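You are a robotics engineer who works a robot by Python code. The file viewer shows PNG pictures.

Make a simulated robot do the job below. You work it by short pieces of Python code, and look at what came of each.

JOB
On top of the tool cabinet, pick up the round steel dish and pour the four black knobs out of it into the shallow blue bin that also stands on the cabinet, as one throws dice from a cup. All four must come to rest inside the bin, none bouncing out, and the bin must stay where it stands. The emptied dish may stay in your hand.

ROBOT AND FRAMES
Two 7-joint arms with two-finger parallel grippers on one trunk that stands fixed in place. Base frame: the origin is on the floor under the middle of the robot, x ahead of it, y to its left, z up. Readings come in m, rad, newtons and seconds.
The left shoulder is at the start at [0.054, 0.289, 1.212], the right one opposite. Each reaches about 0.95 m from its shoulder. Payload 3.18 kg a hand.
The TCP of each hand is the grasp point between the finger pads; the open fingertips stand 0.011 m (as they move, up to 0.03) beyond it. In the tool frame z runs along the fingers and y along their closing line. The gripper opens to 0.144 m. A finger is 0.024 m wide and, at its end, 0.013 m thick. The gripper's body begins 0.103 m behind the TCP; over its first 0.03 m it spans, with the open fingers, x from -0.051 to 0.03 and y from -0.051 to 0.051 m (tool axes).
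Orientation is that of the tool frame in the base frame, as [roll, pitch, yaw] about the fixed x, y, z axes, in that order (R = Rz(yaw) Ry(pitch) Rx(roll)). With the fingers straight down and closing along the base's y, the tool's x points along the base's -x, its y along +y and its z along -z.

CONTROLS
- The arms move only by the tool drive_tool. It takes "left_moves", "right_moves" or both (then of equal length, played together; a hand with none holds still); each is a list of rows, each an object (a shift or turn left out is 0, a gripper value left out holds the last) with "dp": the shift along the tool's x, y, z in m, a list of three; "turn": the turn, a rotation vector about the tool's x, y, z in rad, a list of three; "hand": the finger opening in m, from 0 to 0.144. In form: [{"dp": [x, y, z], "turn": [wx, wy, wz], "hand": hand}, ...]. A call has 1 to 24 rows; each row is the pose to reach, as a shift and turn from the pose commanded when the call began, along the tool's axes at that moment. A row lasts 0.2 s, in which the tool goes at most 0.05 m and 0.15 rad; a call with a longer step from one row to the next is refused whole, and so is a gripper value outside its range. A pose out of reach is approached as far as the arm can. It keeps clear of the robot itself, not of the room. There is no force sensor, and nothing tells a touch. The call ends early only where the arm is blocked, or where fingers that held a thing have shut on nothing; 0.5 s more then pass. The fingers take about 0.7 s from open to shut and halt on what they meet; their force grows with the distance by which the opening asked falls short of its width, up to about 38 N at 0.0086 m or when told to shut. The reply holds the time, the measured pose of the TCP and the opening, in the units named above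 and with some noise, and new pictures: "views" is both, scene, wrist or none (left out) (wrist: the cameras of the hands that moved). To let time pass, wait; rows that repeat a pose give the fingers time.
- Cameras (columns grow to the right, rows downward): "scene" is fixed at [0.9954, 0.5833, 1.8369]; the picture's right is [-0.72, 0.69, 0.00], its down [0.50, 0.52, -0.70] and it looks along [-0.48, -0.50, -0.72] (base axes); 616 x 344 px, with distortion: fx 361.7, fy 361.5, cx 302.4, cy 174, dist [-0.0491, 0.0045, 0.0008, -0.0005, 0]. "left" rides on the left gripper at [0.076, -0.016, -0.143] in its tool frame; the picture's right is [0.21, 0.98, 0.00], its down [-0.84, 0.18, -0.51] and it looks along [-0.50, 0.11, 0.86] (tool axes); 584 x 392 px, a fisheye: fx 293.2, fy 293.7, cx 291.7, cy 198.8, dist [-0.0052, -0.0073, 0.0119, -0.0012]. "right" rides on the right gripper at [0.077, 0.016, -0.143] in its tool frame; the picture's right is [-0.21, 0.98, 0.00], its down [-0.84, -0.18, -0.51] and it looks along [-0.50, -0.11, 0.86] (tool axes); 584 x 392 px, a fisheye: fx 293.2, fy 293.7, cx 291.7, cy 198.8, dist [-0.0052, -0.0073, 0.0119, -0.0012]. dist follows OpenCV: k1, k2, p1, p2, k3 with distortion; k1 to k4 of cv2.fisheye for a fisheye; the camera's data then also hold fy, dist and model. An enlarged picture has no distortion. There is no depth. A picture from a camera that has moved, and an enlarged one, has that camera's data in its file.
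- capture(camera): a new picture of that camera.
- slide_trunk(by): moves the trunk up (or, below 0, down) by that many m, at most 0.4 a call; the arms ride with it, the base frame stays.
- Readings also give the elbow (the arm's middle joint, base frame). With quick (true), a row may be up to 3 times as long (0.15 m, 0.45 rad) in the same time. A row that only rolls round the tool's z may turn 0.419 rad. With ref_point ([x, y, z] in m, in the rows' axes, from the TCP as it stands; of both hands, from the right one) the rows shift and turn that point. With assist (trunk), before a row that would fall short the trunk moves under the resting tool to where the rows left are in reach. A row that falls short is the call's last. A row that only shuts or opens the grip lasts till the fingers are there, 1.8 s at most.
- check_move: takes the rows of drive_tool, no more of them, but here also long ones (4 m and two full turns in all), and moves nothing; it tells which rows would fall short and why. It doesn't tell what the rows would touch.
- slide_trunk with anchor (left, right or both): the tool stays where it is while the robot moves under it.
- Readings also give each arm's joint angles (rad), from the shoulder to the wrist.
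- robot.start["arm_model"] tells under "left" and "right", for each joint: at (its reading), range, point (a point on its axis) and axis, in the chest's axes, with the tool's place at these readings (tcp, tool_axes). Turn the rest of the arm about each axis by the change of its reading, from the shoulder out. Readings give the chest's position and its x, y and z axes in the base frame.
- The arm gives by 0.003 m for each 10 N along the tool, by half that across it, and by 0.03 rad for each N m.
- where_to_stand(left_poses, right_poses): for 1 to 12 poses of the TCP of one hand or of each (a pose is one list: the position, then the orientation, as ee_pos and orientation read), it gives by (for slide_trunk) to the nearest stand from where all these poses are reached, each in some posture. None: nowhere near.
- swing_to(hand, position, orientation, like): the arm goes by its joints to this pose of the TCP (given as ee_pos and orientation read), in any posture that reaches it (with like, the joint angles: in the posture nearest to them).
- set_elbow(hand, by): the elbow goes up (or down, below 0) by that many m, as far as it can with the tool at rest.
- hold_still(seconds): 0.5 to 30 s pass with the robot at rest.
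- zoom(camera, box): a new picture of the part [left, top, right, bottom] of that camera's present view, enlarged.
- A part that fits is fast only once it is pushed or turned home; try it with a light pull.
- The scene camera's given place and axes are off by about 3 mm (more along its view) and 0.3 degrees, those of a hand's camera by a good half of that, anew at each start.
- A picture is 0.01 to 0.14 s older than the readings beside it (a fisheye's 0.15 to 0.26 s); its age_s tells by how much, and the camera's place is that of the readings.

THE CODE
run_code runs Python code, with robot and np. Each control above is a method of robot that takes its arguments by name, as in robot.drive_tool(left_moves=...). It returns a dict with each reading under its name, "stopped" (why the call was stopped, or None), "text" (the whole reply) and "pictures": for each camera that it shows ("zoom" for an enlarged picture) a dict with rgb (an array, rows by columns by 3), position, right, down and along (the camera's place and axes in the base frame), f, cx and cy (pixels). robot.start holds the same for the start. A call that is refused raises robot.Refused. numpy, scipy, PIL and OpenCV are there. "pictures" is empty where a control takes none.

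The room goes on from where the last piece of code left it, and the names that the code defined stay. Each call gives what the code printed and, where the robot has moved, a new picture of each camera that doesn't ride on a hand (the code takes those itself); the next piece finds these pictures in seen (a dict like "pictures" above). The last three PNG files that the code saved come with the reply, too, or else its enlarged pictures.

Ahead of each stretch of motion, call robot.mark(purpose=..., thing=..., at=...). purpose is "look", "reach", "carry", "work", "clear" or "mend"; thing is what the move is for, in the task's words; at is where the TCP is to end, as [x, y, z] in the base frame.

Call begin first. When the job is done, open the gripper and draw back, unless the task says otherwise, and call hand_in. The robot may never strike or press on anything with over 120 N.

Request:
begin()

```text
The code runs in /workdir/runs/start0.
clock: 0.0
left_ee_pos: [0.2409, 0.2434, 1.3527]
left_orientation: [3.141, 0.0, 3.141]
left_gripper_width: 0.1441
left_joint angles: [2.463, 0.81, -1.258, 1.986, -1.735, 2.779, -2.801]
left_elbow: [0.2194, 0.5299, 1.4226]
right_ee_pos: [0.3398, -0.0454, 1.3799]
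right_orientation: [3.141, 0.0, 3.139]
right_gripper_width: 0.1436
right_joint angles: [2.531, 0.251, -1.529, 1.464, -1.569, 2.407, -2.667]
right_elbow: [0.2651, -0.3505, 1.5039]
trunk travel left (down, up): [-0.292, 0.078]
chest position: [0.0334, -0.0012, 1.2115]
chest axes: [[0.9998, -0.0002, -0.0177], [0.0002, 1.0, 0.0], [0.0177, 0.0, 0.9998]]
at 0 s; pictures: scene
```

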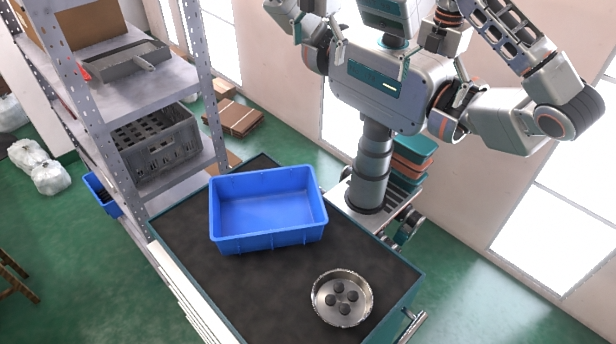

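```python
import cv2, json
from PIL import Image
print(robot.start.keys())
print(robot.start['arm_model'])
def save(p,name,scale=1):
    im=Image.fromarray(p['rgb'])
    if scale!=1: im=im.resize((int(im.width*scale),int(im.height*scale)),Image.BICUBIC)
    im.save(name)
S=robot.capture(camera='scene')['pictures']['scene']
print({k:v for k,v in S.items() if k!='rgb'})
L0=robot.capture(camera='left')['pictures']['left']
R0=robot.capture(camera='right')['pictures']['right']
print({k:v for k,v in L0.items() if k!='rgb'})
save(S,'s.png',2);save(L0,'l.png',2);save(R0,'r.png',2)
```

```text
dict_keys(['stopped', 'text', 'clock', 'left_ee_pos', 'left_orientation', 'left_gripper_width', 'left_joint angles', 'left_elbow', 'right_ee_pos', 'right_orientation', 'right_gripper_width', 'right_joint angles', 'right_elbow', 'trunk travel left (down, up)', 'chest position', 'chest axes', 'pictures', 'arm_model'])
{'left': {'at': [2.46266, 0.81018, -1.25908, 1.98566, -1.73416, 2.77787, -2.80195], 'range': [[-1.15192, 2.96706], [-0.40143, 2.56563], [-2.56563, 2.56563], [0.03491, 2.51327], [-2.86234, 2.86234], [-2.86234, 2.86234], [-3.00197, 3.00197]], 'point': [[0.02, 0.2156, 0.0], [0.02, 0.2886, 0.0], [0.0673, 0.3677, 0.0586], [0.1837, 0.5317, 0.2181], [0.1989, 0.4482, 0.2911], [0.1996, 0.2443, 0.3942], [0.2006, 0.2443, 0.3392]], 'axis': [[0.0, -1.0, 0.0], [-0.7782, 0.0, 0.628], [-0.4329, -0.7244, -0.5365], [0.8803, -0.2114, -0.4248], [-0.0033, 0.8925, -0.4511], [0.2798, 0.8166, 0.5048], [-0.0174, 0.0004, 0.9999]], 'slides': [False, False, False, False, False, False, False], 'tcp': [0.204, 0.2442, 0.1432], 'tool_axes': [[-0.9998, 0.0001, -0.0174], [0.0001, 1.0, -0.0003], [0.0174, -0.0004, -0.9999]]}, 'right': {'at': [2.53108, 0.25203, -1.52961, 1.46398, -1.56905, 2.40751, -2.66739], 'range':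 [[-1.15192, 2.96706], [-0.40143, 2.56563], [-2.56563, 2.56563], [0.03491, 2.51327], [-2.86234, 2.86234], [-2.86234, 2.86234], [-3.00197, 3.00197]], 'point': [[0.02, -0.2156, 0.0], [0.02, -0.2886, 0.0], [0.0806, -0.3158, 0.0866], [0.2255, -0.3491, 0.296], [0.2604, -0.2595, 0.3533], [0.2987, -0.0458, 0.4244], [0.2997, -0.0457, 0.3694]], 'axis': [[0.0, -1.0, 0.0], [0.8194, 0.0, -0.5732], [0.5551, -0.2494, 0.7935], [-0.8246, -0.0398, 0.5643], [0.1677, 0.9355, 0.311], [-0.3853, 0.7718, -0.5058], [0.0175, 0.0016, -0.9998]], 'slides': [False, False, False, False, False, False, False], 'tcp': [0.3031, -0.0454, 0.1734], 'tool_axes': [[-0.9998, 0.0017, -0.0175], [0.0016, 1.0, 0.0016], [0.0175, 0.0016, -0.9998]]}}
{'position': array([0.9954, 0.5833, 1.8369]), 'right': array([-0.723 ,  0.6908,  0.    ]), 'down': array([ 0.4957,  0.5188, -0.6965]), 'along': array([-0.4811, -0.5036, -0.7176]), 'f': 361.7, 'cx': 302.4, 'cy': 174.0, 'fy': 361.5, 'dist': array([-0.0491,  0.0045,  0.0008, -0.0005,  0.    ]), 'model': 'radial', 'age_s': 0.035}
{'position': array([0.1628, 0.2282, 1.4931]), 'right': array([-2.083e-01,  9.780e-01, -4.000e-04]), 'down': array([0.8425, 0.1797, 0.5079]), 'along': array([ 0.4968,  0.1055, -0.8614]), 'f': 293.2, 'cx': 291.7, 'cy': 198.8, 'fy': 293.7, 'dist': array([-0.0052, -0.0073,  0.0119, -0.0012]), 'model': 'fisheye', 'age_s': 0.172}
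at 0 s; pictures: s.png, l.png, r.png
```

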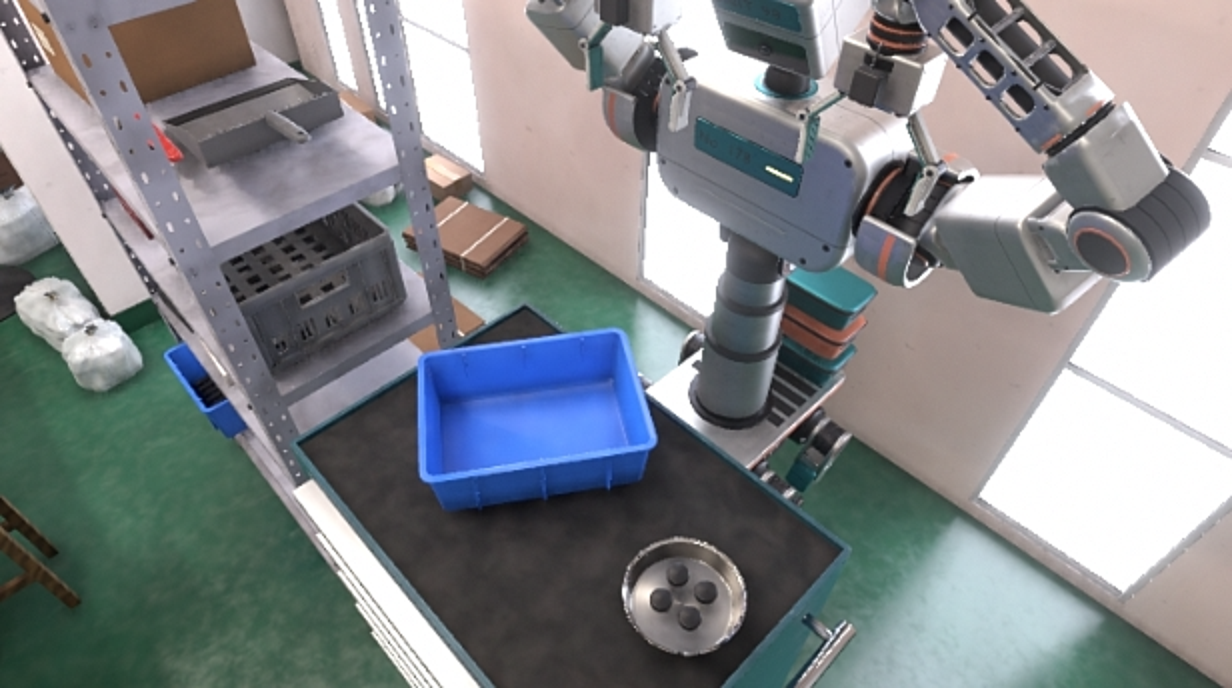

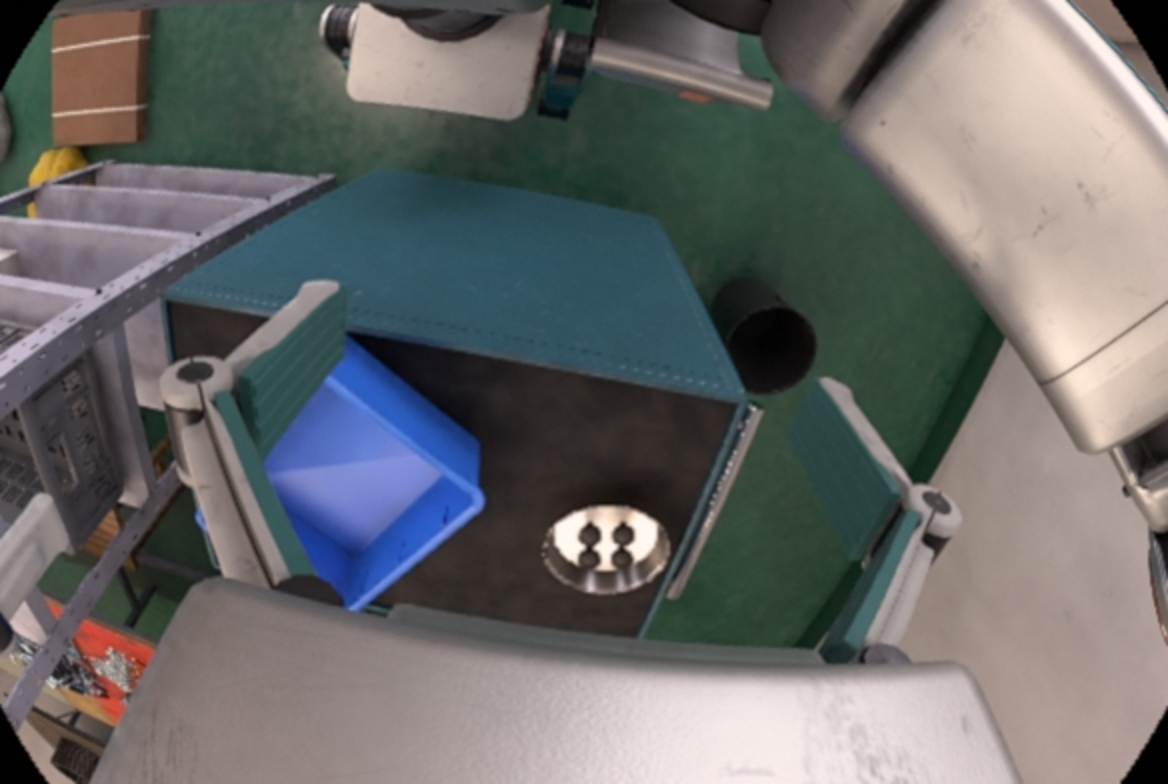

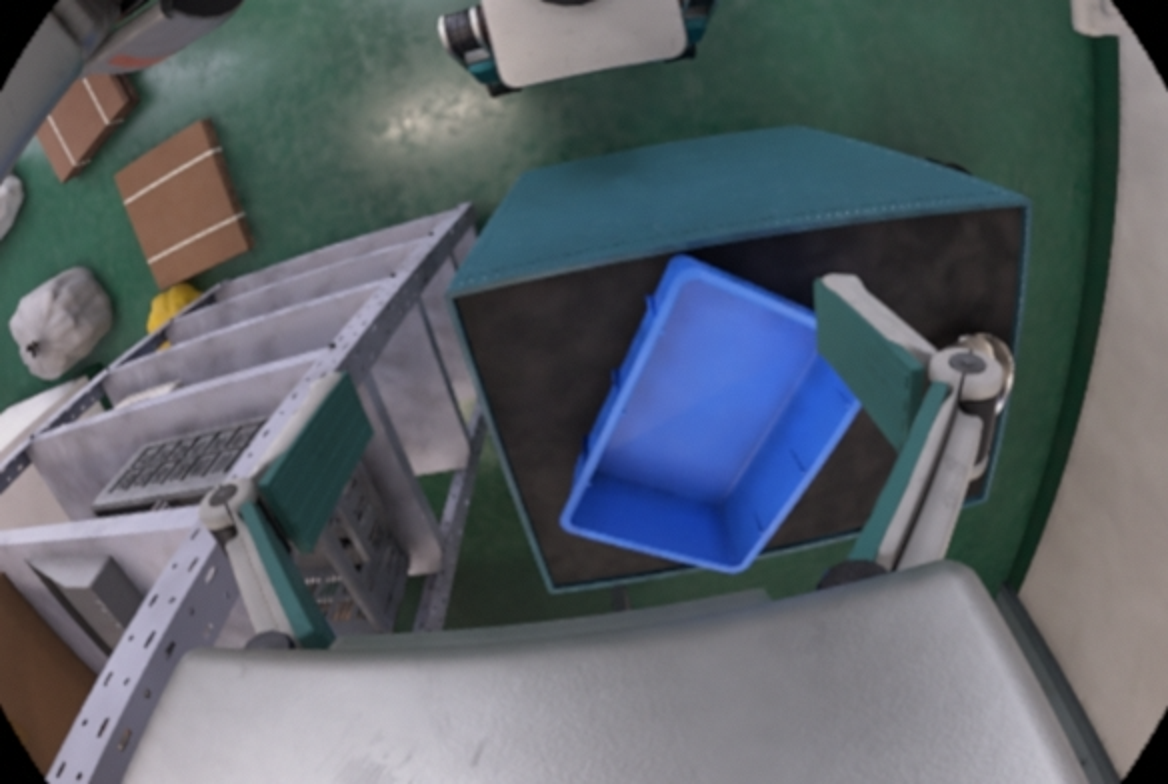

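```python
Zd=robot.zoom(camera='scene',box=[296,258,392,338])['pictures']['zoom']
Zl=robot.zoom(camera='left',box=[258,235,350,315])['pictures']['zoom']
Zb=robot.zoom(camera='scene',box=[195,150,345,270])['pictures']['zoom']
for z in (Zd,Zl,Zb): print(z['rgb'].shape,{k:v for k,v in z.items() if k!='rgb'})
save(Zd,'a.png');save(Zl,'b.png');save(Zb,'c.png')
```

```text
(346, 616, 3) {'position': array([0.9954, 0.5833, 1.8369]), 'right': array([-0.723 ,  0.6908,  0.    ]), 'down': array([ 0.4957,  0.5188, -0.6965]), 'along': array([-0.4811, -0.5036, -0.7176]), 'f': 1529.4, 'cx': 129.5, 'cy': -356.1, 'age_s': 0.035}
(584, 584, 3) {'position': array([0.1628, 0.2282, 1.4931]), 'right': array([-2.083e-01,  9.780e-01, -4.000e-04]), 'down': array([0.8425, 0.1797, 0.5079]), 'along': array([ 0.4968,  0.1055, -0.8614]), 'f': 1742.9, 'cx': 212.4, 'cy': -185.9, 'age_s': 0.172}
(346, 616, 3) {'position': array([0.9954, 0.5833, 1.8369]), 'right': array([-0.723 ,  0.6908,  0.    ]), 'down': array([ 0.4957,  0.5188, -0.6965]), 'along': array([-0.4811, -0.5036, -0.7176]), 'f': 1036.5, 'cx': 401.5, 'cy': 69.2, 'age_s': 0.035}
at 0 s; pictures: a.png, b.png, c.png
```

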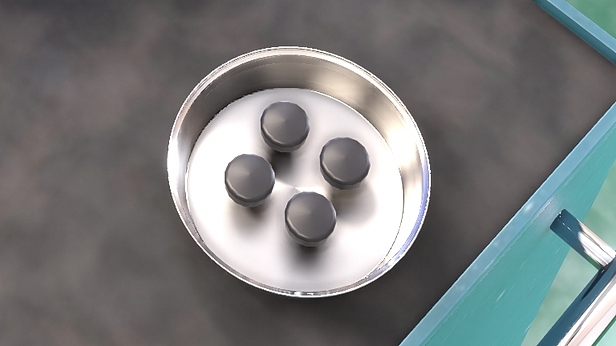

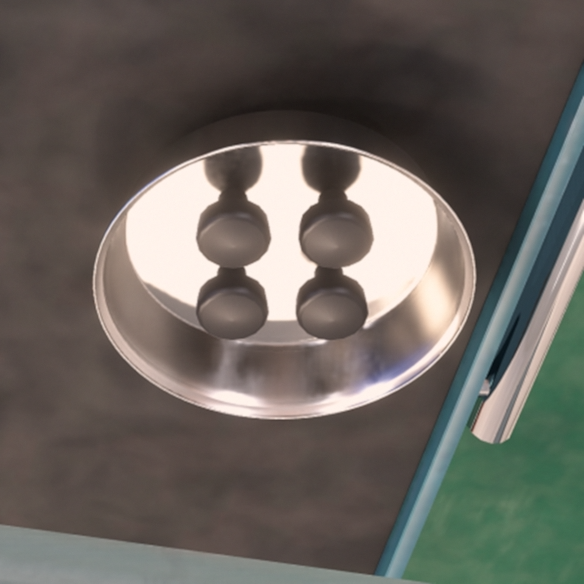

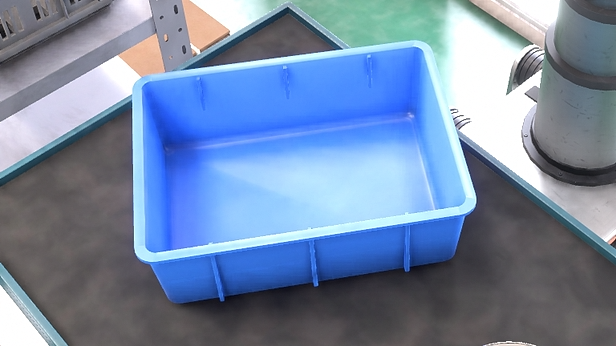

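```python
from scipy.optimize import least_squares
from scipy.spatial.transform import Rotation as Rot
def KM(p): return np.array([[p['f'],0,p['cx']],[0,p.get('fy',p['f']),p['cy']],[0,0,1.]])
def RM(p): return np.stack([p['right'],p['down'],p['along']],1)
def ray(p,u,v):
    pt=np.array([[[u,v]]],float)
    m=p.get('model')
    if m=='fisheye': q=cv2.fisheye.undistortPoints(pt,KM(p),np.array(p['dist'],float))[0,0]
    elif m=='radial': q=cv2.undistortPoints(pt,KM(p),np.array(p['dist'],float))[0,0]
    else: q=np.array([(u-p['cx'])/p['f'],(v-p['cy'])/p['f']])
    d=RM(p)@np.array([q[0],q[1],1]); return np.array(p['position']),d/np.linalg.norm(d)
def proj(p,X):
    X=np.atleast_2d(X).astype(float); c=np.linalg.solve(RM(p),(X-p['position']).T).T
    m=p.get('model')
    if m=='fisheye': return cv2.fisheye.projectPoints(c[None].copy(),np.zeros(3),np.zeros(3),KM(p),np.array(p['dist'],float))[0][0]
    if m=='radial': return cv2.projectPoints(c.copy(),np.zeros(3),np.zeros(3),KM(p),np.array(p['dist'],float))[0][:,0]
    return c[:,:2]/c[:,2:]*p['f']+[p['cx'],p['cy']]
def tri(*obs):
    A=np.zeros((3,3));b=np.zeros(3);rs=[ray(*o) for o in obs]
    for o,d in rs:
        M=np.eye(3)-np.outer(d,d);A+=M;b+=M@o
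    X=np.linalg.solve(A,b)
    return X,[float(np.linalg.norm(np.cross(X-o,d))) for o,d in rs]
def onz(p,u,v,z):
    o,d=ray(p,u,v); return o+d*(z-o[2])/d[2]
np.set_printoptions(precision=4,suppress=True)
h=lambda a:(a+0.5)/2-0.5
print('cab corner near-left',tri((S,h(851),h(548)),(L0,h(746),h(400)),(R0,h(1029),h(203))))
print('cab corner near-right',tri((S,h(526),h(304)),(L0,h(163),h(296)),(R0,h(451),h(295))))
print('cab corner far-right',tri((S,h(292),h(442)),(R0,h(551),h(594))))
print('bin',tri((S,h(657),h(444)),(L0,h(486),h(500))))
print('bin',tri((S,h(421),h(482)),(L0,h(353),h(611)),(R0,h(741),h(573))))
print('bin',tri((S,h(419),h(355)),(R0,h(559),h(526))))
print('bin',tri((S,h(622),h(328)),(R0,h(677),h(254))))
# dish rim
pd=[(292,46),(168,165),(430,185),(305,296),(200,83),(390,93),(400,255),(205,252),(245,54),(345,57)]
pl=[(286,141),(94,280),(476,278),(285,419),(150,184),(420,181),(140,372),(430,372)]
def res(x):
    r=[]
    for p,pts in((Zd,pd),(Zl,pl)):
        for u,v in pts:
            r.append(np.linalg.norm(onz(p,u,v,x[2])[:2]-x[:2])-x[3])
    return r
f=least_squares(res,[.65,.35,1,.08]);print(f.x,np.array(f.fun))
for a,b in [((285,122),(234,238)),((345,158),(337,238)),((310,212),(333,313)),((249,176),(231,313))]:
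    print(tri((Zd,*a),(Zl,*b)))
```

```text
cab corner near-left (array([0.4334, 0.4644, 0.9659]), [0.0032412227704770214, 0.0009246164374128117, 0.00290489406674599])
cab corner near-right (array([ 0.4357, -0.2067,  0.9649]), [0.0008827025518228288, 0.0017633076477127636, 0.001813577157374653])
cab corner far-right (array([ 0.8878, -0.2098,  0.9692]), [0.0008436774510669635, 0.0008436774510670142])
bin (array([0.5463, 0.2122, 1.0586]), [0.00047860248012530806, 0.0004786024801252896])
bin (array([0.8063, 0.0488, 1.0492]), [0.0073088197466838955, 0.012368603722320374, 0.0066298397031550145])
bin (array([ 0.6826, -0.1464,  1.0562]), [0.0007396388050533724, 0.0007396388050532241])
bin (array([0.4163, 0.0175, 1.0487]), [0.0019036659111639621, 0.0019036659111639565])
[0.6518 0.3622 0.9997 0.0747] [ 0.0001 -0.001   0.0013  0.0003 -0.0011 -0.0013  0.0001 -0.0002 -0.0006
  0.001   0.0005  0.001  -0.0011  0.0001  0.0009 -0.0009  0.0005  0.0006]
(array([0.6354, 0.3381, 0.9939]), [0.0008188464308413769, 0.0008188464308414466])
(array([0.627 , 0.3772, 0.994 ]), [0.0008372537654120052, 0.0008372537654119586])
(array([0.6659, 0.385 , 0.995 ]), [0.0005671370775980593, 0.0005671370775979394])
(array([0.6751, 0.3459, 0.994 ]), [0.0011309697320331393, 0.0011309697320331755])
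at 0 s; pictures: none, as the robot has not moved
```

```python
Zd2=robot.zoom(camera='scene',box=[305,265,380,331])['pictures']['zoom']
Zl2=robot.zoom(camera='left',box=[266,238,341,305])['pictures']['zoom']
Zr=robot.zoom(camera='right',box=[265,115,445,295])['pictures']['zoom']
save(Zd2,'a.png',2);save(Zl2,'b.png',2);save(Zr,'c.png',2)
```

```text
at 0 s; pictures: a.png, b.png, c.png
```

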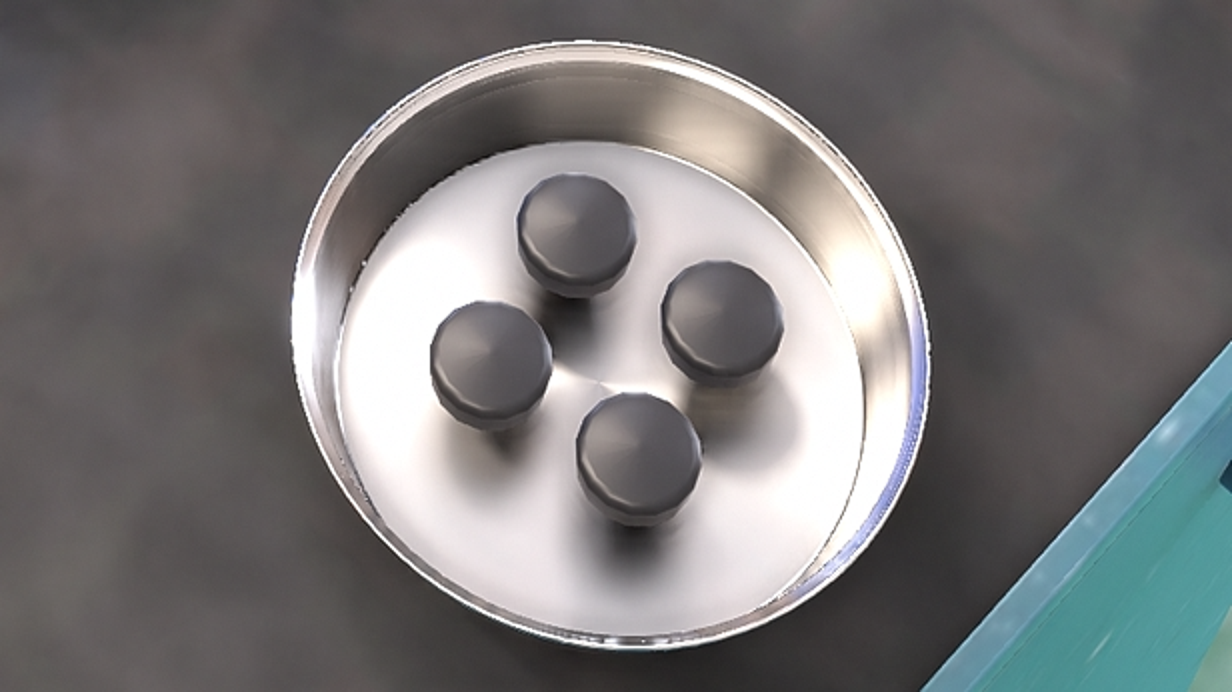

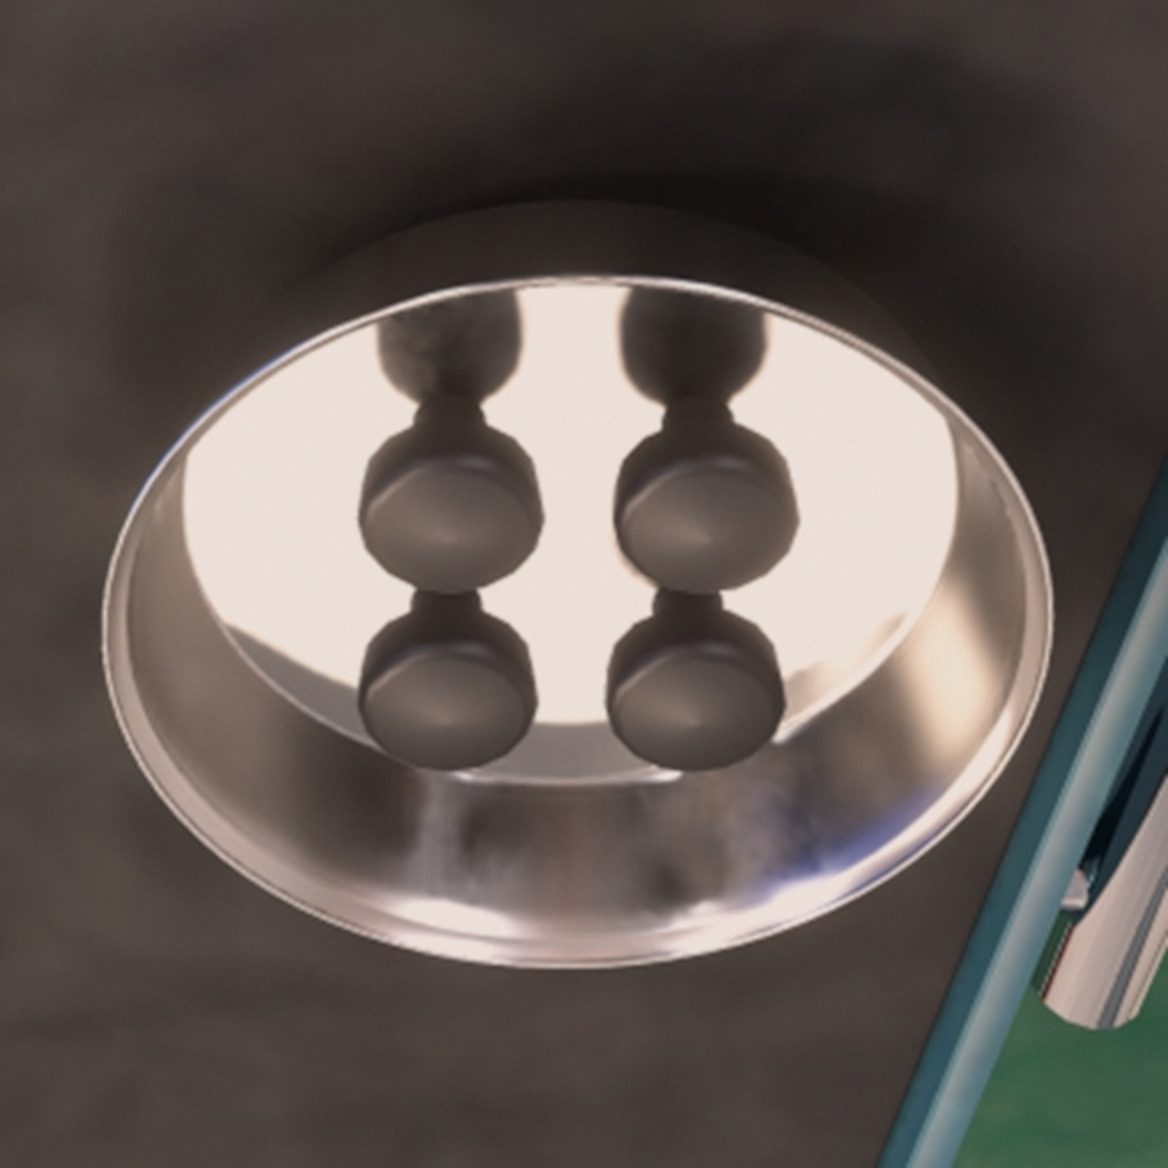

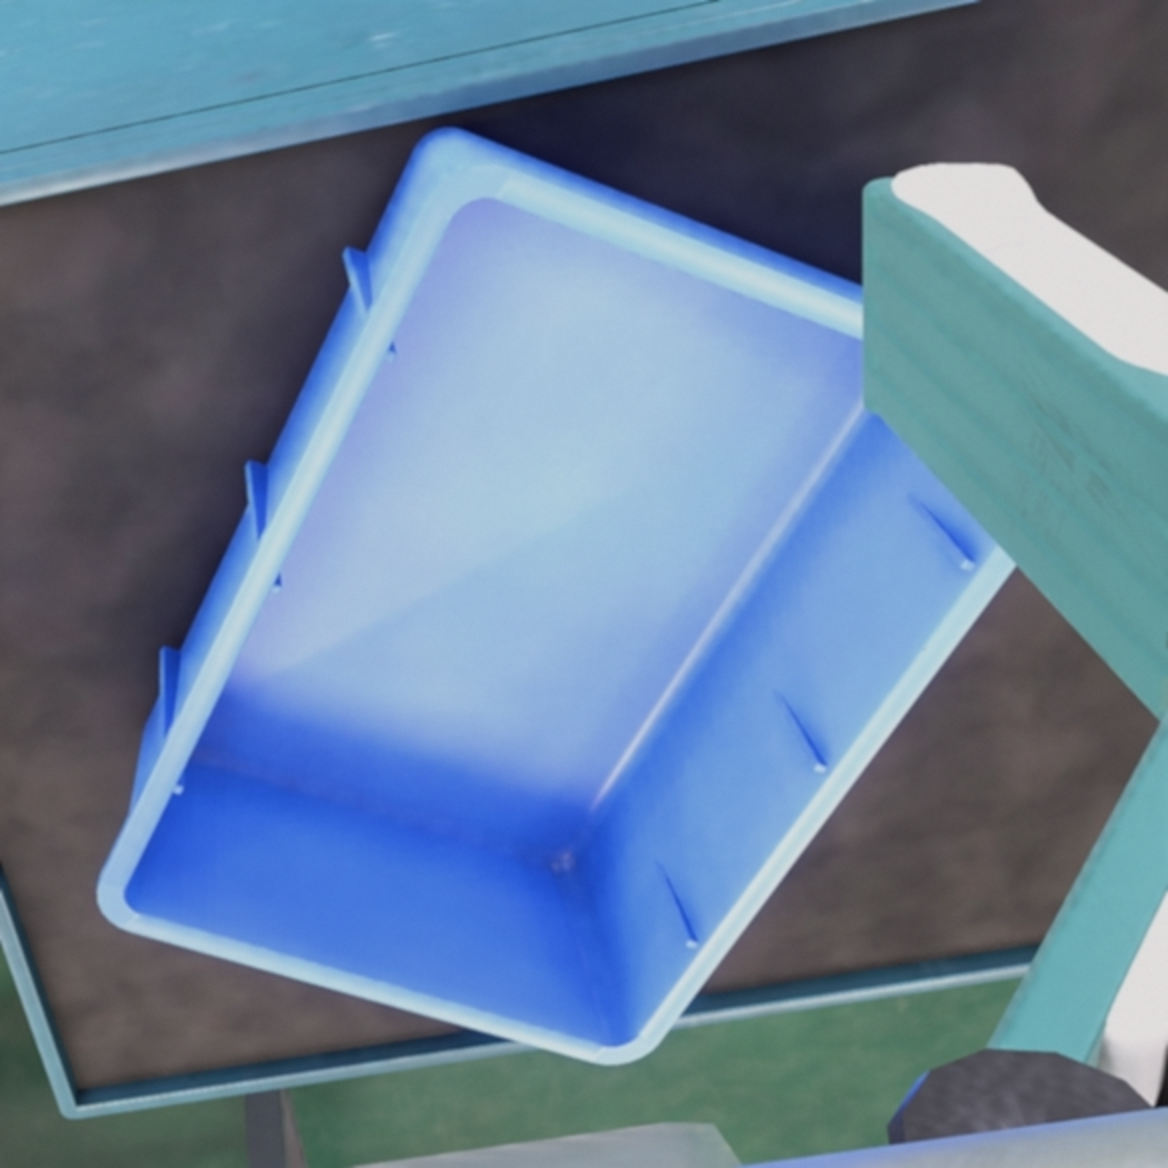

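```python
def fitc(sets,x0):
    def res(x):
        return [np.linalg.norm(onz(p,h(u),h(v),x[2])[:2]-x[:2])-x[3] for p,pts in sets for u,v in pts]
    f=least_squares(res,x0);print(f.x,np.abs(f.fun).max());return f.x
rim=fitc([(Zd2,[(585,40),(292,325),(931,370),(645,651),(370,124),(800,116),(383,545),(850,570)]),(Zl2,[(590,275),(101,635),(1054,620),(575,970),(240,383),(930,385),(250,885),(900,878)])],[.65,.36,1,.075])
flo=fitc([(Zd2,[(580,141),(339,370),(864,420),(420,197),(760,207),(372,500),(820,555)]),(Zl2,[(183,490),(959,490),(570,785),(270,685),(860,685)])],[.65,.36,.96,.065])
print('outer base', onz(Zl2,h(580),h(198),flo[2]-0.002), np.linalg.norm(onz(Zl2,h(580),h(198),flo[2]-0.002)[:2]-flo[:2]))
print('centre',onz(Zd2,h(600),h(382),flo[2]))
for a,b in [((577,228),(452,535)),((722,317),(705,538)),((640,453),(693,722)),((490,358),(450,721))]:
    print(tri((Zd2,*map(h,a)),(Zl2,*map(h,b))))
print('knob dia',np.linalg.norm(onz(Zd2,h(517),h(228),.99)-onz(Zd2,h(637),h(228),.99)))
# bin rim outer edges
E={'+v':[(Zb,200,253),(Zb,430,217.5),(Zr,h(700),h(1000)),(Zr,h(1000),h(590))],
   '-v':[(Zb,180,71),(Zb,390,43),(Zr,h(150),h(778)),(Zr,h(400),h(255))],
   '+u':[(Zb,132,120),(Zb,134,230),(Zr,h(200),h(953)),(Zr,h(560),h(1054))],
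   '-u':[(Zb,440,75),(Zb,470,180),(Zr,h(560),h(190)),(Zr,h(840),h(298))]}
def res(x):
    cx,cy,z,a,l,w=x;u=np.array([np.cos(a),np.sin(a)]);v=np.array([-u[1],u[0]]);r=[]
    for k,pts in E.items():
        for p,uu,vv in pts:
            q=onz(p,uu,vv,z)[:2]-[cx,cy]
            s=1 if k[0]=='+' else -1
            r.append(s*q@(u if k[1]=='u' else v)-(l if k[1]=='u' else w)/2)
    return r
f=least_squares(res,[.62,.03,1.055,-.55,.3,.23]);print(f.x,np.array(f.fun));B=f.x
print('floor corner', onz(Zr,h(565),h(862),.96),onz(Zb,411,116,.96),onz(Zb,166,150,.96))
```

```text
[0.6521 0.3623 0.9996 0.0754] 0.0016502935941996172
[0.6518 0.3624 0.9705 0.0634] 0.001636213094823244
outer base [0.5895 0.3479 0.9685] 0.06397074994549021
centre [0.6515 0.3634 0.9705]
(array([0.6371, 0.3388, 0.9957]), [0.0012297140775636142, 0.0012297140775637226])
(array([0.6292, 0.3778, 0.9959]), [0.0014570106295804886, 0.0014570106295803433])
(array([0.6682, 0.386 , 0.9961]), [0.0018515575199496304, 0.0018515575199495786])
(array([0.6764, 0.347 , 0.9962]), [0.0011061341782042553, 0.0011061341782041955])
knob dia 0.02923888867942148
[ 0.6158  0.0354  1.0595 -0.5727  0.3141  0.2335] [-0.0012 -0.0004  0.0019 -0.0004 -0.0009 -0.0012  0.0013  0.0007  0.
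 -0.0003  0.      0.0003  0.0009 -0.0007 -0.0001 -0.0002]
floor corner [0.7855 0.0424 0.96  ] [0.4506 0.0286 0.96  ] [ 0.6794 -0.1212  0.96  ]
at 0 s; pictures: none, as the robot has not moved
```

```python
brk=fitc([(Zd2,[(590,61),(911,370),(450,97),(760,112),(850,535),(860,220)]),(Zl2,[(127,620),(1027,615),(570,932),(250,845),(900,842)])],[.65,.36,1,.07])
Zc1=robot.zoom(camera='scene',box=[395,250,445,300])['pictures']['zoom']
Zc2=robot.zoom(camera='scene',box=[235,135,285,185])['pictures']['zoom']
save(Zc1,'a.png',2);save(Zc2,'b.png',2)
# far-right inside corner: top of lip and mat
top=onz(Zr,h(78),h(1106),0.966);print(top)
for z in (.95,.955,.96): print(z,onz(Zr,h(79),h(1090),z))
# rib feet on the bin
for z in (.95,.955,.96):
    u=np.array([np.cos(B[3]),np.sin(B[3])]);v=np.array([-u[1],u[0]])
    out=[]
    for p,a,b in [(Zb,222,301),(Zb,316,286),(Zb,407,271),(Zr,h(346),h(249)),(Zr,h(248),h(461)),(Zr,h(162),h(648))]:
        q=onz(p,a,b,z)[:2]-B[:2];out.append([q@u,q@v])
    print(z,np.array(out).ravel())
```

```text
[0.6526 0.3621 0.9955 0.0717] 0.0016508697252552024
[ 0.8857 -0.2035  0.966 ]
0.95 [ 0.8925 -0.2053  0.95  ]
0.955 [ 0.887  -0.2038  0.955 ]
0.96 [ 0.8815 -0.2022  0.96  ]
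0.95 [ 0.0921  0.0984 -0.0006  0.0989 -0.0925  0.0989 -0.0853 -0.1066  0.0075
 -0.1071  0.1013 -0.1074]
0.955 [ 0.0917  0.1016 -0.0005  0.1021 -0.0919  0.1021 -0.0868 -0.1078  0.0052
 -0.1083  0.0981 -0.1086]
0.96 [ 0.0913  0.1048 -0.0003  0.1053 -0.0912  0.1052 -0.0884 -0.109   0.0028
 -0.1095  0.095  -0.1098]
at 0 s; pictures: a.png, b.png
```

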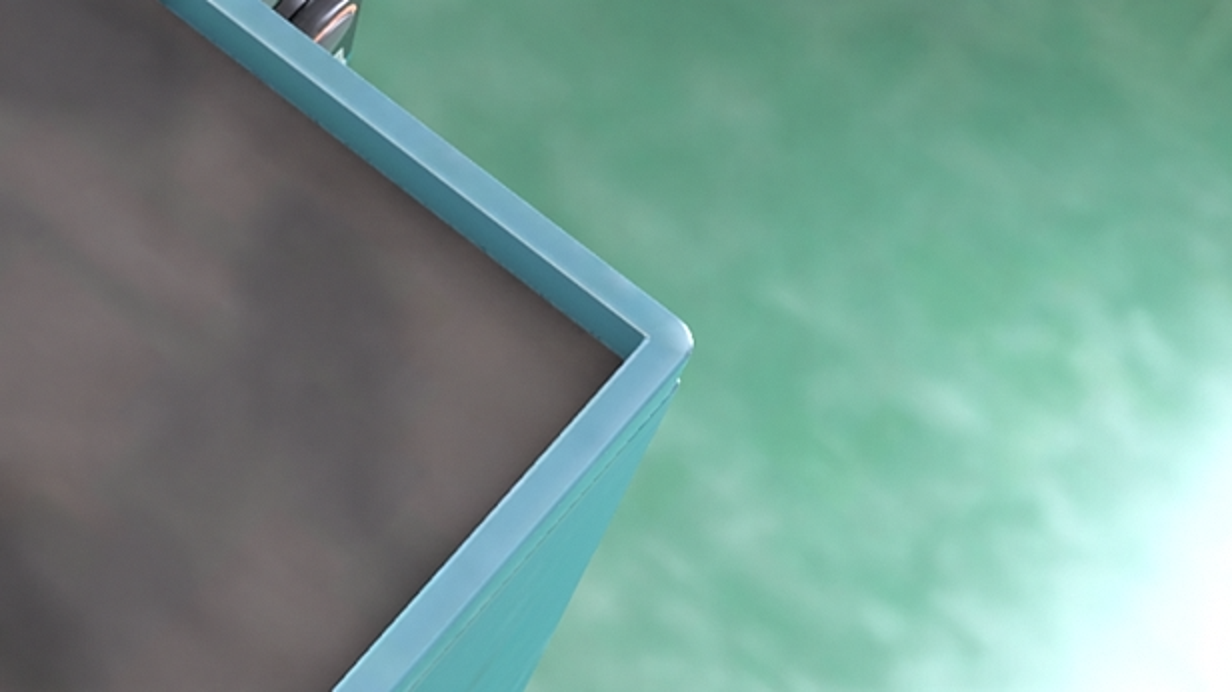

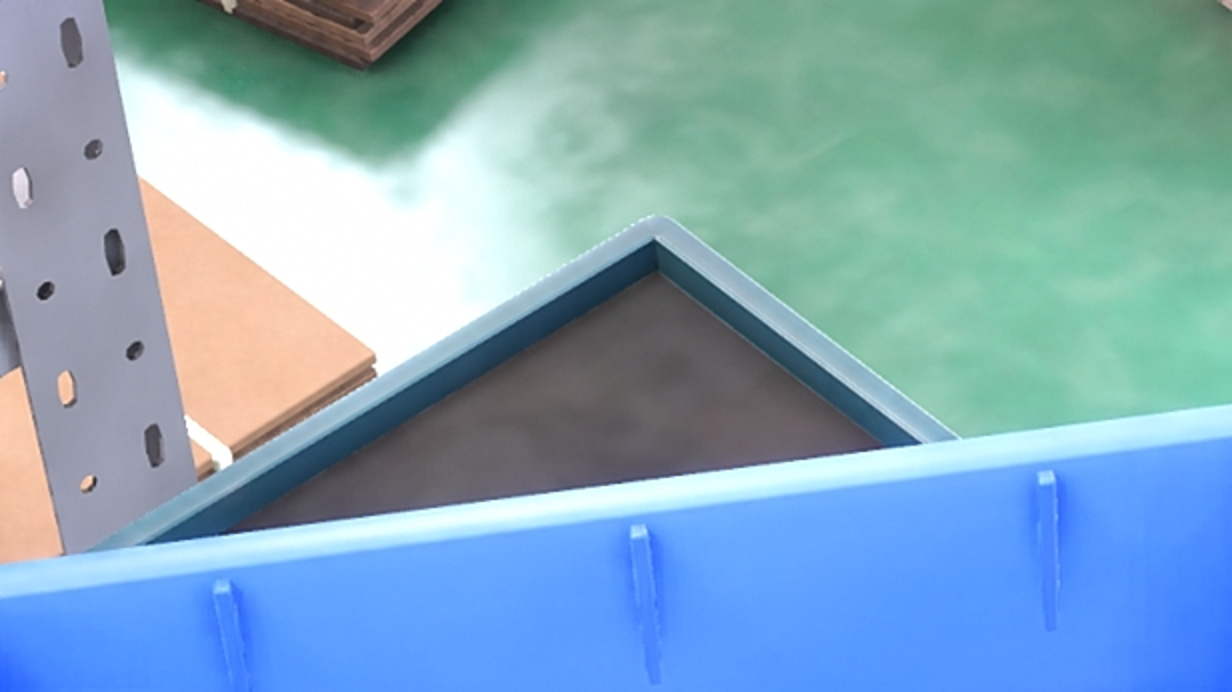

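```python
from scipy.spatial.transform import Slerp
from scipy.interpolate import PchipInterpolator
d2r=np.pi/180
Rz=lambda a:Rot.from_euler('z',a,degrees=True)
Rx=lambda a:Rot.from_euler('x',a,degrees=True)
Rdown=Rot.from_matrix(np.diag([-1.,1,-1]))
cur=[np.array(robot.start['left_ee_pos']),Rot.from_euler('xyz',robot.start['left_orientation'])]
def rows(poses,hands=None):
    p0,r0=cur;out=[]
    for i,(p,r) in enumerate(poses):
        o={'dp':r0.inv().apply(p-p0).tolist(),'turn':(r0.inv()*r).as_rotvec().tolist()}
        if hands is not None and hands[i] is not None: o['hand']=float(hands[i])
        out.append(o)
    return out
# dish frame: origin rim centre, +y toward the pouring lip; grasp at -y
Rg=Rx(18)*Rdown; pg=np.array([0,-0.0745,0.003])
def from_lip(lip,yaw,tilt):
    Rd=Rz(yaw)*Rx(-tilt); c=np.array(lip)-Rd.apply([0,0.075,0])
    return c+Rd.apply(pg),Rd*Rg
C=np.array([0.652,0.3623,0.9996]);yaw0=12
lip0=C+Rz(yaw0).apply([0,.075,0])
G=from_lip(lip0,yaw0,0);print(G[0],G[1].as_matrix())
pre=(G[0]-0.06*G[1].apply([0,0,1]),G[1])
keys=[(lip0+[0,0,.06],12,0),(lip0+[-.01,-.04,.125],10,0),([.60,.25,1.13],5,0),([.585,.13,1.115],0,8),([.59,.10,1.075],0,28),([.595,.075,1.03],0,52),([.60,.05,1.01],0,75),([.605,.035,1.01],0,95),([.605,.025,1.025],0,110),([.605,.02,1.07],0,125)]
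P=[pre,G]+[from_lip(*k) for k in keys]
for p,r in P:
    w=p-0.251*r.apply([0,0,1]);print(p,w,np.linalg.norm(w-[.054,.289,1.212]).round(3))
print(robot.check_move(left_moves=rows(P))['text'])
```

```text
[0.6675 0.2894 1.0026] [[-0.9781 -0.1977 -0.0642]
 [-0.2079  0.9303  0.3023]
 [ 0.      0.309  -0.9511]]
[0.6713 0.2713 1.0597] [0.6875 0.1954 1.2984] 0.646
[0.6675 0.2894 1.0026] [0.6836 0.2136 1.2413] 0.635
[0.6675 0.2894 1.0626] [0.6836 0.2136 1.3013] 0.64
[0.6524 0.2484 1.1276] [0.6658 0.172  1.3663] 0.642
[0.613  0.1011 1.133 ] [0.6198 0.0238 1.3717] 0.645
[ 0.585  -0.0176  1.1388] [ 0.585  -0.0612  1.386 ] 0.659
[ 0.59   -0.0306  1.1478] [0.59  0.013 1.395] 0.63
[ 0.595  -0.0147  1.1497] [0.595  0.1257 1.3577] 0.584
[0.6    0.0142 1.1552] [0.6    0.2247 1.2919] 0.556
[0.605  0.051  1.1587] [0.605  0.2956 1.2151] 0.551
[0.605  0.079  1.1645] [0.605  0.3298 1.1557] 0.555
[0.605  0.1082 1.1907] [0.605  0.3482 1.1174] 0.562
left hand would fall short: row 4, 5, 6, 12 (row 4: joint 7 at its end (1 is at the shoulder); short by 0.054 m and 0.035 rad; another posture of the arm reaches the last pose; with assist the robot looks for a place from which the rows are in reach)
at 0 s; pictures: scene
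```

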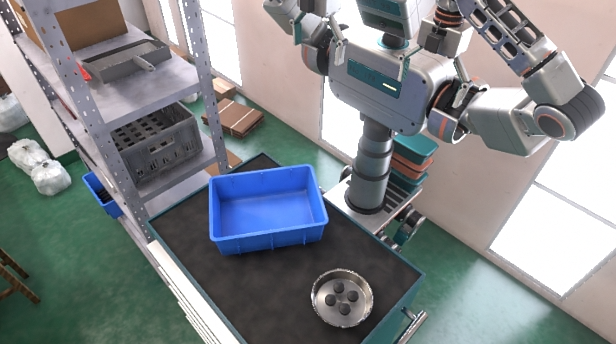

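```python
AM=robot.start['arm_model']
chp=np.array(robot.start['chest position']);chR=np.array(robot.start['chest axes']).T
def fk(q,side='left'):
    m=AM[side];R=np.eye(3);t=np.zeros(3);pts=[];axs=[]
    for i in range(7):
        a=np.array(m['axis'][i]);a=a/np.linalg.norm(a);p=np.array(m['point'][i])
        pts.append(R@p+t);axs.append(R@a)
        Ri=Rot.from_rotvec(a*(q[i]-m['at'][i])).as_matrix()
        t=t+R@(p-Ri@p);R=R@Ri
    T=R@np.array(m['tcp'])+t;Rt=R@np.array(m['tool_axes']).T
    return chp+chR@T,Rot.from_matrix(chR@Rt),chp+np.array(pts)@chR.T,np.array(axs)@chR.T
q0=np.array(robot.start['left_joint angles']);print(fk(q0)[0],fk(q0)[2])
lo,hi=np.array(AM['left']['range']).T
def ik(p,r,q,w=0.02):
    def res(x):
        T,R,_,_=fk(x);return np.r_[(T-p)*10,(R*r.inv()).as_rotvec()*3,w*(x-q)]
    f=least_squares(res,np.clip(q,lo+.021,hi-.021),bounds=(lo+.02,hi-.02));return f.x,np.linalg.norm(f.fun[:3])/10,np.linalg.norm(f.fun[3:6])/3
def sim(P,q,n=5):
    p0,r0,_,_=fk(q)
    for p,r in P:
        s=Slerp([0,1],Rot.concatenate([r0,r]))
        for t in np.linspace(0,1,n+1)[1:]: q,e1,e2=ik(p0+(p-p0)*t,s(t),q)
        print(q.round(2),round(e1,4),round(e2,3),'elbow',fk(q)[2][3].round(2));p0,r0=p,r
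    return q
sim(P,q0)
flip=Rz(180)
for sgn in (-1,1):
    mid=((cur[0]+pre[0])/2,Rz(90*sgn)*Rdown)
    P2=[mid]+[(p,r*flip) for p,r in P]
    print(sgn);sim(P2,q0)
    print(robot.check_move(left_moves=rows(P2))['text'])
```

```text
[0.2397 0.243  1.3512] [[0.0534 0.2144 1.2111]
 [0.0535 0.2874 1.2111]
 [0.1018 0.3665 1.2689]
 [0.221  0.5304 1.4264]
 [0.2373 0.4469 1.4991]
 [0.2395 0.243  1.6022]
 [0.2395 0.243  1.5472]]
[ 2.06  0.2  -2.37  1.   -1.62  1.86 -2.98] 0.0012 0.005 elbow [0.38 0.34 1.36]
[ 1.99  0.25 -2.36  1.06 -1.63  1.75 -2.89] 0.0 0.0 elbow [0.39 0.36 1.33]
[ 2.1   0.22 -2.41  1.04 -1.57  1.83 -2.98] 0.0013 0.006 elbow [0.38 0.35 1.37]
[ 2.21  0.18 -2.37  1.1  -1.57  1.91 -2.98] 0.0069 0.031 elbow [0.36 0.33 1.4 ]
[ 2.19 -0.06 -2.26  1.   -1.55  2.03 -2.96] 0.0 0.0 elbow [0.36 0.24 1.4 ]
[ 2.16 -0.2  -2.12  0.89 -1.49  1.99 -2.91] 0.0 0.0 elbow [0.36 0.19 1.39]
[ 2.11  0.04 -1.91  1.1  -1.38  1.69 -2.71] 0.0 0.0 elbow [0.38 0.27 1.38]
[ 1.94  0.36 -1.72  1.36 -1.27  1.34 -2.61] 0.0 0.0 elbow [0.38 0.39 1.33]
[ 1.7   0.6  -1.52  1.5  -1.09  1.11 -2.73] 0.0 0.0 elbow [0.37 0.47 1.25]
[ 1.37  0.71 -1.22  1.52 -0.93  1.06 -2.98] 0.0 0.0 elbow [0.34 0.5  1.16]
[ 0.82  0.39 -0.35  1.5  -1.54  1.49 -2.98] 0.0004 0.002 elbow [0.32 0.42 1.  ]
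[ 0.7   0.23 -0.09  1.53 -1.57  1.55 -2.98] 0.0082 0.042 elbow [0.3  0.37 0.96]
-1
[ 2.9   0.37 -2.55  2.49 -1.68  0.77 -2.98] 0.1342 0.564 elbow [0.17 0.4  1.54]
[ 2.95 -0.38 -2.55  2.49 -2.45  0.33 -2.98] 0.307 0.746 elbow [0.15 0.14 1.53]
[ 2.92 -0.38 -2.55  2.49 -2.43  0.32 -2.98] 0.3157 0.715 elbow [0.16 0.14 1.53]
[ 2.95 -0.38 -2.55  2.49 -2.44  0.33 -2.98] 0.3135 0.749 elbow [0.15 0.14 1.53]
[ 2.95 -0.38 -2.55  2.49 -2.49  0.35 -2.98] 0.2954 0.762 elbow [0.15 0.14 1.53]
[ 2.05 -0.3  -2.55  0.44 -2.84 -2.42 -1.63] 0.0284 0.111 elbow [0.37 0.16 1.34]
[ 2.24 -0.38 -2.55  0.71 -2.84 -2.01 -1.79] 0.011 0.053 elbow [0.33 0.14 1.39]
[ 2.38 -0.19 -2.55  1.06 -2.84 -1.48 -2.13] 0.0035 0.017 elbow [0.32 0.2  1.45]
[ 2.37  0.12 -2.47  1.36 -2.84 -1.07 -2.48] 0.0 0.0 elbow [0.33 0.31 1.45]
[ 2.2   0.44 -2.31  1.5  -2.77 -0.91 -2.81] 0.0 0.0 elbow [0.34 0.42 1.39]
[ 1.87  0.69 -1.99  1.52 -2.77 -0.93 -2.98] 0.0 0.0 elbow [0.34 0.5  1.28]
[ 1.48  0.79 -1.55  1.49 -2.84 -1.02 -2.98] 0.0005 0.003 elbow [0.33 0.52 1.18]
[ 1.17  0.77 -1.18  1.46 -2.81 -1.12 -2.98] 0.0 0.0 elbow [0.32 0.52 1.11]
left hand would fall short: row 1, 2, 3, 4, 5, 6, 7, 8, 9, 10, 11, 12, 13 (row 1: joint 7 at its end (1 is at the shoulder); short by 0.22 m and 1.344 rad; another posture of the arm reaches the last pose; with assist the robot looks for a place from which the rows are in reach)
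1
[ 1.92  0.79 -1.29  1.85 -2.26  2.63 -1.49] 0.0 0.0 elbow [0.31 0.53 1.31]
[ 1.68  0.33 -1.46  0.98 -2.84  2.58 -0.24] 0.0 0.0 elbow [0.41 0.37 1.25]
[ 1.56  0.39 -1.42  1.06 -2.84  2.48 -0.14] 0.0 0.0 elbow [0.4  0.4  1.21]
[ 1.69  0.37 -1.48  1.02 -2.81  2.57 -0.23] 0.0 0.0 elbow [0.4  0.39 1.25]
[ 1.83  0.31 -1.55  1.02 -2.77  2.68 -0.3 ] 0.0 0.0 elbow [0.4  0.37 1.3 ]
[ 1.84  0.06 -1.52  1.   -2.77  2.75 -0.2 ] 0.0 0.0 elbow [0.41 0.28 1.3 ]
[ 1.79 -0.15 -1.34  0.89 -2.77  2.69 -0.11] 0.0 0.0 elbow [0.4  0.2  1.29]
[ 1.6  -0.02 -0.98  1.1  -2.78  2.54  0.07] 0.0 0.0 elbow [0.42 0.25 1.23]
[ 1.31  0.08 -0.6   1.36 -2.72  2.37  0.17] 0.0 0.0 elbow [0.41 0.3  1.13]
[ 1.05  0.08 -0.27  1.5  -2.6   2.22  0.15] 0.0 0.0 elbow [0.38 0.31 1.05]
[ 0.87  0.03 -0.01  1.52 -2.44  2.14  0.05] 0.0 0.0 elbow [0.35 0.3  1.  ]
[ 0.78 -0.03  0.15  1.5  -2.31  2.1  -0.03] 0.0 0.0 elbow [0.33 0.28 0.97]
[ 0.76 -0.11  0.31  1.46 -2.18  2.08 -0.07] 0.0 0.0 elbow [0.32 0.26 0.96]
left hand would fall short: row 2, 3, 4, 5, 6, 7 (row 2: joint 7 at its end (1 is at the shoulder); short by 0.171 m and 2.967 rad; another posture of the arm reaches the last pose; with assist the robot looks for a place from which the rows are in reach)
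at 0 s; pictures: scene
```

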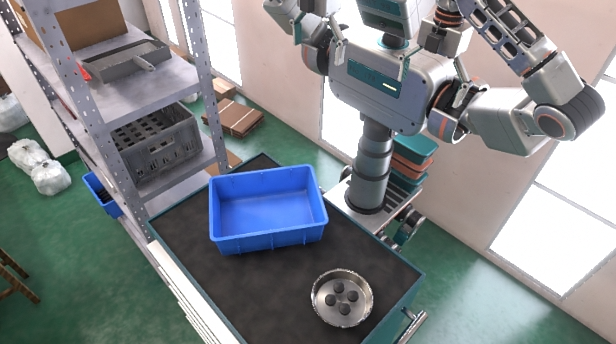

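```python
def rows(poses,hands=None):
    p0,r0=cur;out=[];last=np.zeros(3)
    for i,(p,r) in enumerate(poses):
        rv=(r0.inv()*r).as_rotvec();n=np.linalg.norm(rv)
        if n>1e-6:
            alt=rv/n*(n-2*np.pi)
            if np.linalg.norm(alt-last)<np.linalg.norm(rv-last): rv=alt
        last=rv
        o={'dp':r0.inv().apply(p-p0).tolist(),'turn':rv.tolist()}
        if hands is not None and hands[i] is not None: o['hand']=float(hands[i])
        out.append(o)
    return out
def ike(p,r,q,ez):
    def res(x):
        T,R,pts,_=fk(x);return np.r_[(T-p)*10,(R*r.inv()).as_rotvec()*3,(pts[3][2]-ez)*2]
    f=least_squares(res,q);return f.x,np.linalg.norm(f.fun[:6])
for yaw in (-35,-20,0,20):
  for tilt,lip in ((10,[.585,.12,1.115]),(95,[.605,.035,1.01]),(120,[.605,.02,1.05])):
    for ez in (1.1,1.2,1.3):
        q,e=ike(*from_lip(lip,yaw,tilt),np.array([1.7,.6,-1.52,1.5,-1.3,1.4,-2.7]),ez)
        print(yaw,tilt,ez,q.round(2),round(e,3),fk(q)[2][3].round(2))
print(robot.check_move(left_moves=rows(P2))['text'])
```

```text
-35 10 1.1 [ 1.64  0.04 -1.14  1.49 -3.22  3.14 -3.91] 0.074 [0.42 0.27 1.24]
-35 10 1.2 [ 1.66  0.04 -1.15  1.48 -3.21  3.14 -3.91] 0.026 [0.42 0.27 1.25]
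-35 10 1.3 [ 1.82  0.08 -1.35  1.47 -2.45  2.51 -3.33] 0.0 [0.41 0.29 1.3 ]
-35 95 1.1 [ 1.35 -0.   -0.2   0.52 -3.04  3.14 -4.53] 0.079 [0.41 0.28 1.15]
-35 95 1.2 [ 1.48 -0.01 -0.36  0.26 -2.93  3.1  -4.65] 0.0 [0.42 0.27 1.2 ]
-35 95 1.3 [ 1.82 -0.05 -3.13  0.47  0.01  2.73 -4.71] 0.058 [0.41 0.27 1.27]
-35 120 1.1 [ 1.34  0.02 -0.11  0.26 -2.73  3.1  -4.51] 0.325 [0.41 0.29 1.15]
-35 120 1.2 [ 1.56  0.06 -2.6   0.21 -0.4   3.11 -4.8 ] 0.321 [0.42 0.29 1.17]
-35 120 1.3 [ 1.63  0.06 -2.8   0.33 -0.27  3.14 -4.9 ] 0.338 [0.42 0.3  1.2 ]
-20 10 1.1 [ 1.66 -0.05 -1.14  1.27 -3.3   3.14 -3.79] 0.075 [0.41 0.24 1.25]
-20 10 1.2 [ 1.68 -0.05 -1.16  1.25 -3.28  3.14 -3.79] 0.028 [0.41 0.24 1.26]
-20 10 1.3 [ 1.82 -0.01 -1.36  1.24 -2.52  2.54 -3.24] 0.0 [0.41 0.25 1.3 ]
-20 95 1.1 [ 1.2   0.29 -0.61  1.03 -1.72  2.02 -3.41] 0.0 [0.39 0.37 1.1 ]
-20 95 1.2 [ 1.55  0.48 -1.47  1.03 -0.82  1.67 -3.55] 0.0 [0.39 0.43 1.2 ]
-20 95 1.3 [ 1.91  0.38 -2.27  1.03 -0.12  1.69 -3.93] 0.0 [0.39 0.4  1.3 ]
-20 120 1.1 [ 1.21  0.35 -0.84  0.81 -1.1   1.97 -3.64] 0.0 [0.39 0.39 1.1 ]
-20 120 1.2 [ 1.59  0.42 -1.91  0.81 -0.2   1.97 -4.03] 0.0 [0.4  0.41 1.2 ]
-20 120 1.3 [ 1.86  0.05 -3.16  0.83  0.38  2.72 -4.82] 0.018 [0.41 0.31 1.28]
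0 10 1.1 [ 1.68 -0.17 -1.09  0.91 -3.45  3.14 -3.69] 0.077 [0.4  0.2  1.26]
0 10 1.2 [ 1.69 -0.18 -1.11  0.89 -3.43  3.14 -3.7 ] 0.031 [0.4  0.19 1.26]
0 10 1.3 [ 1.82 -0.15 -1.37  0.87 -2.61  2.57 -3.16] 0.0 [0.4 0.2 1.3]
0 95 1.1 [ 1.16  0.61 -0.88  1.52 -1.28  1.23 -2.87] 0.0 [0.35 0.48 1.1 ]
0 95 1.2 [ 1.54  0.74 -1.49  1.52 -0.65  0.97 -3.12] 0.0 [0.34 0.51 1.2 ]
0 95 1.3 [ 1.94  0.67 -2.1   1.52  0.    0.95 -3.57] 0.0 [0.34 0.49 1.3 ]
0 120 1.1 [ 1.14  0.75 -1.11  1.47 -0.45  1.1  -3.46] 0.0 [0.32 0.52 1.1 ]
0 120 1.2 [ 1.57  0.79 -1.78  1.47  0.12  1.15 -3.88] 0.0 [0.33 0.52 1.2 ]
0 120 1.3 [ 1.96  0.61 -2.44  1.47  0.55  1.45 -4.3 ] 0.0 [0.35 0.48 1.3 ]
20 10 1.1 [ 1.68 -0.36 -0.71  0.48 -3.96  3.14 -3.7 ] 0.112 [0.38 0.14 1.27]
20 10 1.2 [ 1.7  -0.41 -0.55  0.4  -4.14  3.14 -3.76] 0.07 [0.38 0.13 1.27]
20 10 1.3 [ 1.78 -0.51  0.09  0.2  -4.45  2.76 -3.52] 0.033 [0.36 0.11 1.3 ]
20 95 1.1 [ 1.11  0.77 -0.93  1.89 -1.59  0.76 -2.17] 0.0 [0.31 0.52 1.1 ]
20 95 1.2 [ 1.54  0.88 -1.49  1.89 -1.04  0.4  -2.35] 0.0 [0.31 0.55 1.2 ]
20 95 1.3 [ 1.98  0.81 -2.07  1.89  0.29  0.28 -3.44] 0.0 [0.31 0.53 1.3 ]
20 120 1.1 [ 1.04  0.95 -1.11  1.93 -0.05  0.39 -3.53] 0.0 [0.26 0.57 1.1 ]
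20 120 1.2 [ 1.57  0.98 -1.79  1.93  0.77  0.58 -4.3 ] 0.0 [0.28 0.57 1.2 ]
20 120 1.3 [ 2.02  0.82 -2.39  1.93  1.08  0.94 -4.64] 0.0 [0.3  0.54 1.3 ]
every row is in reach
at 0 s; pictures: scene
```

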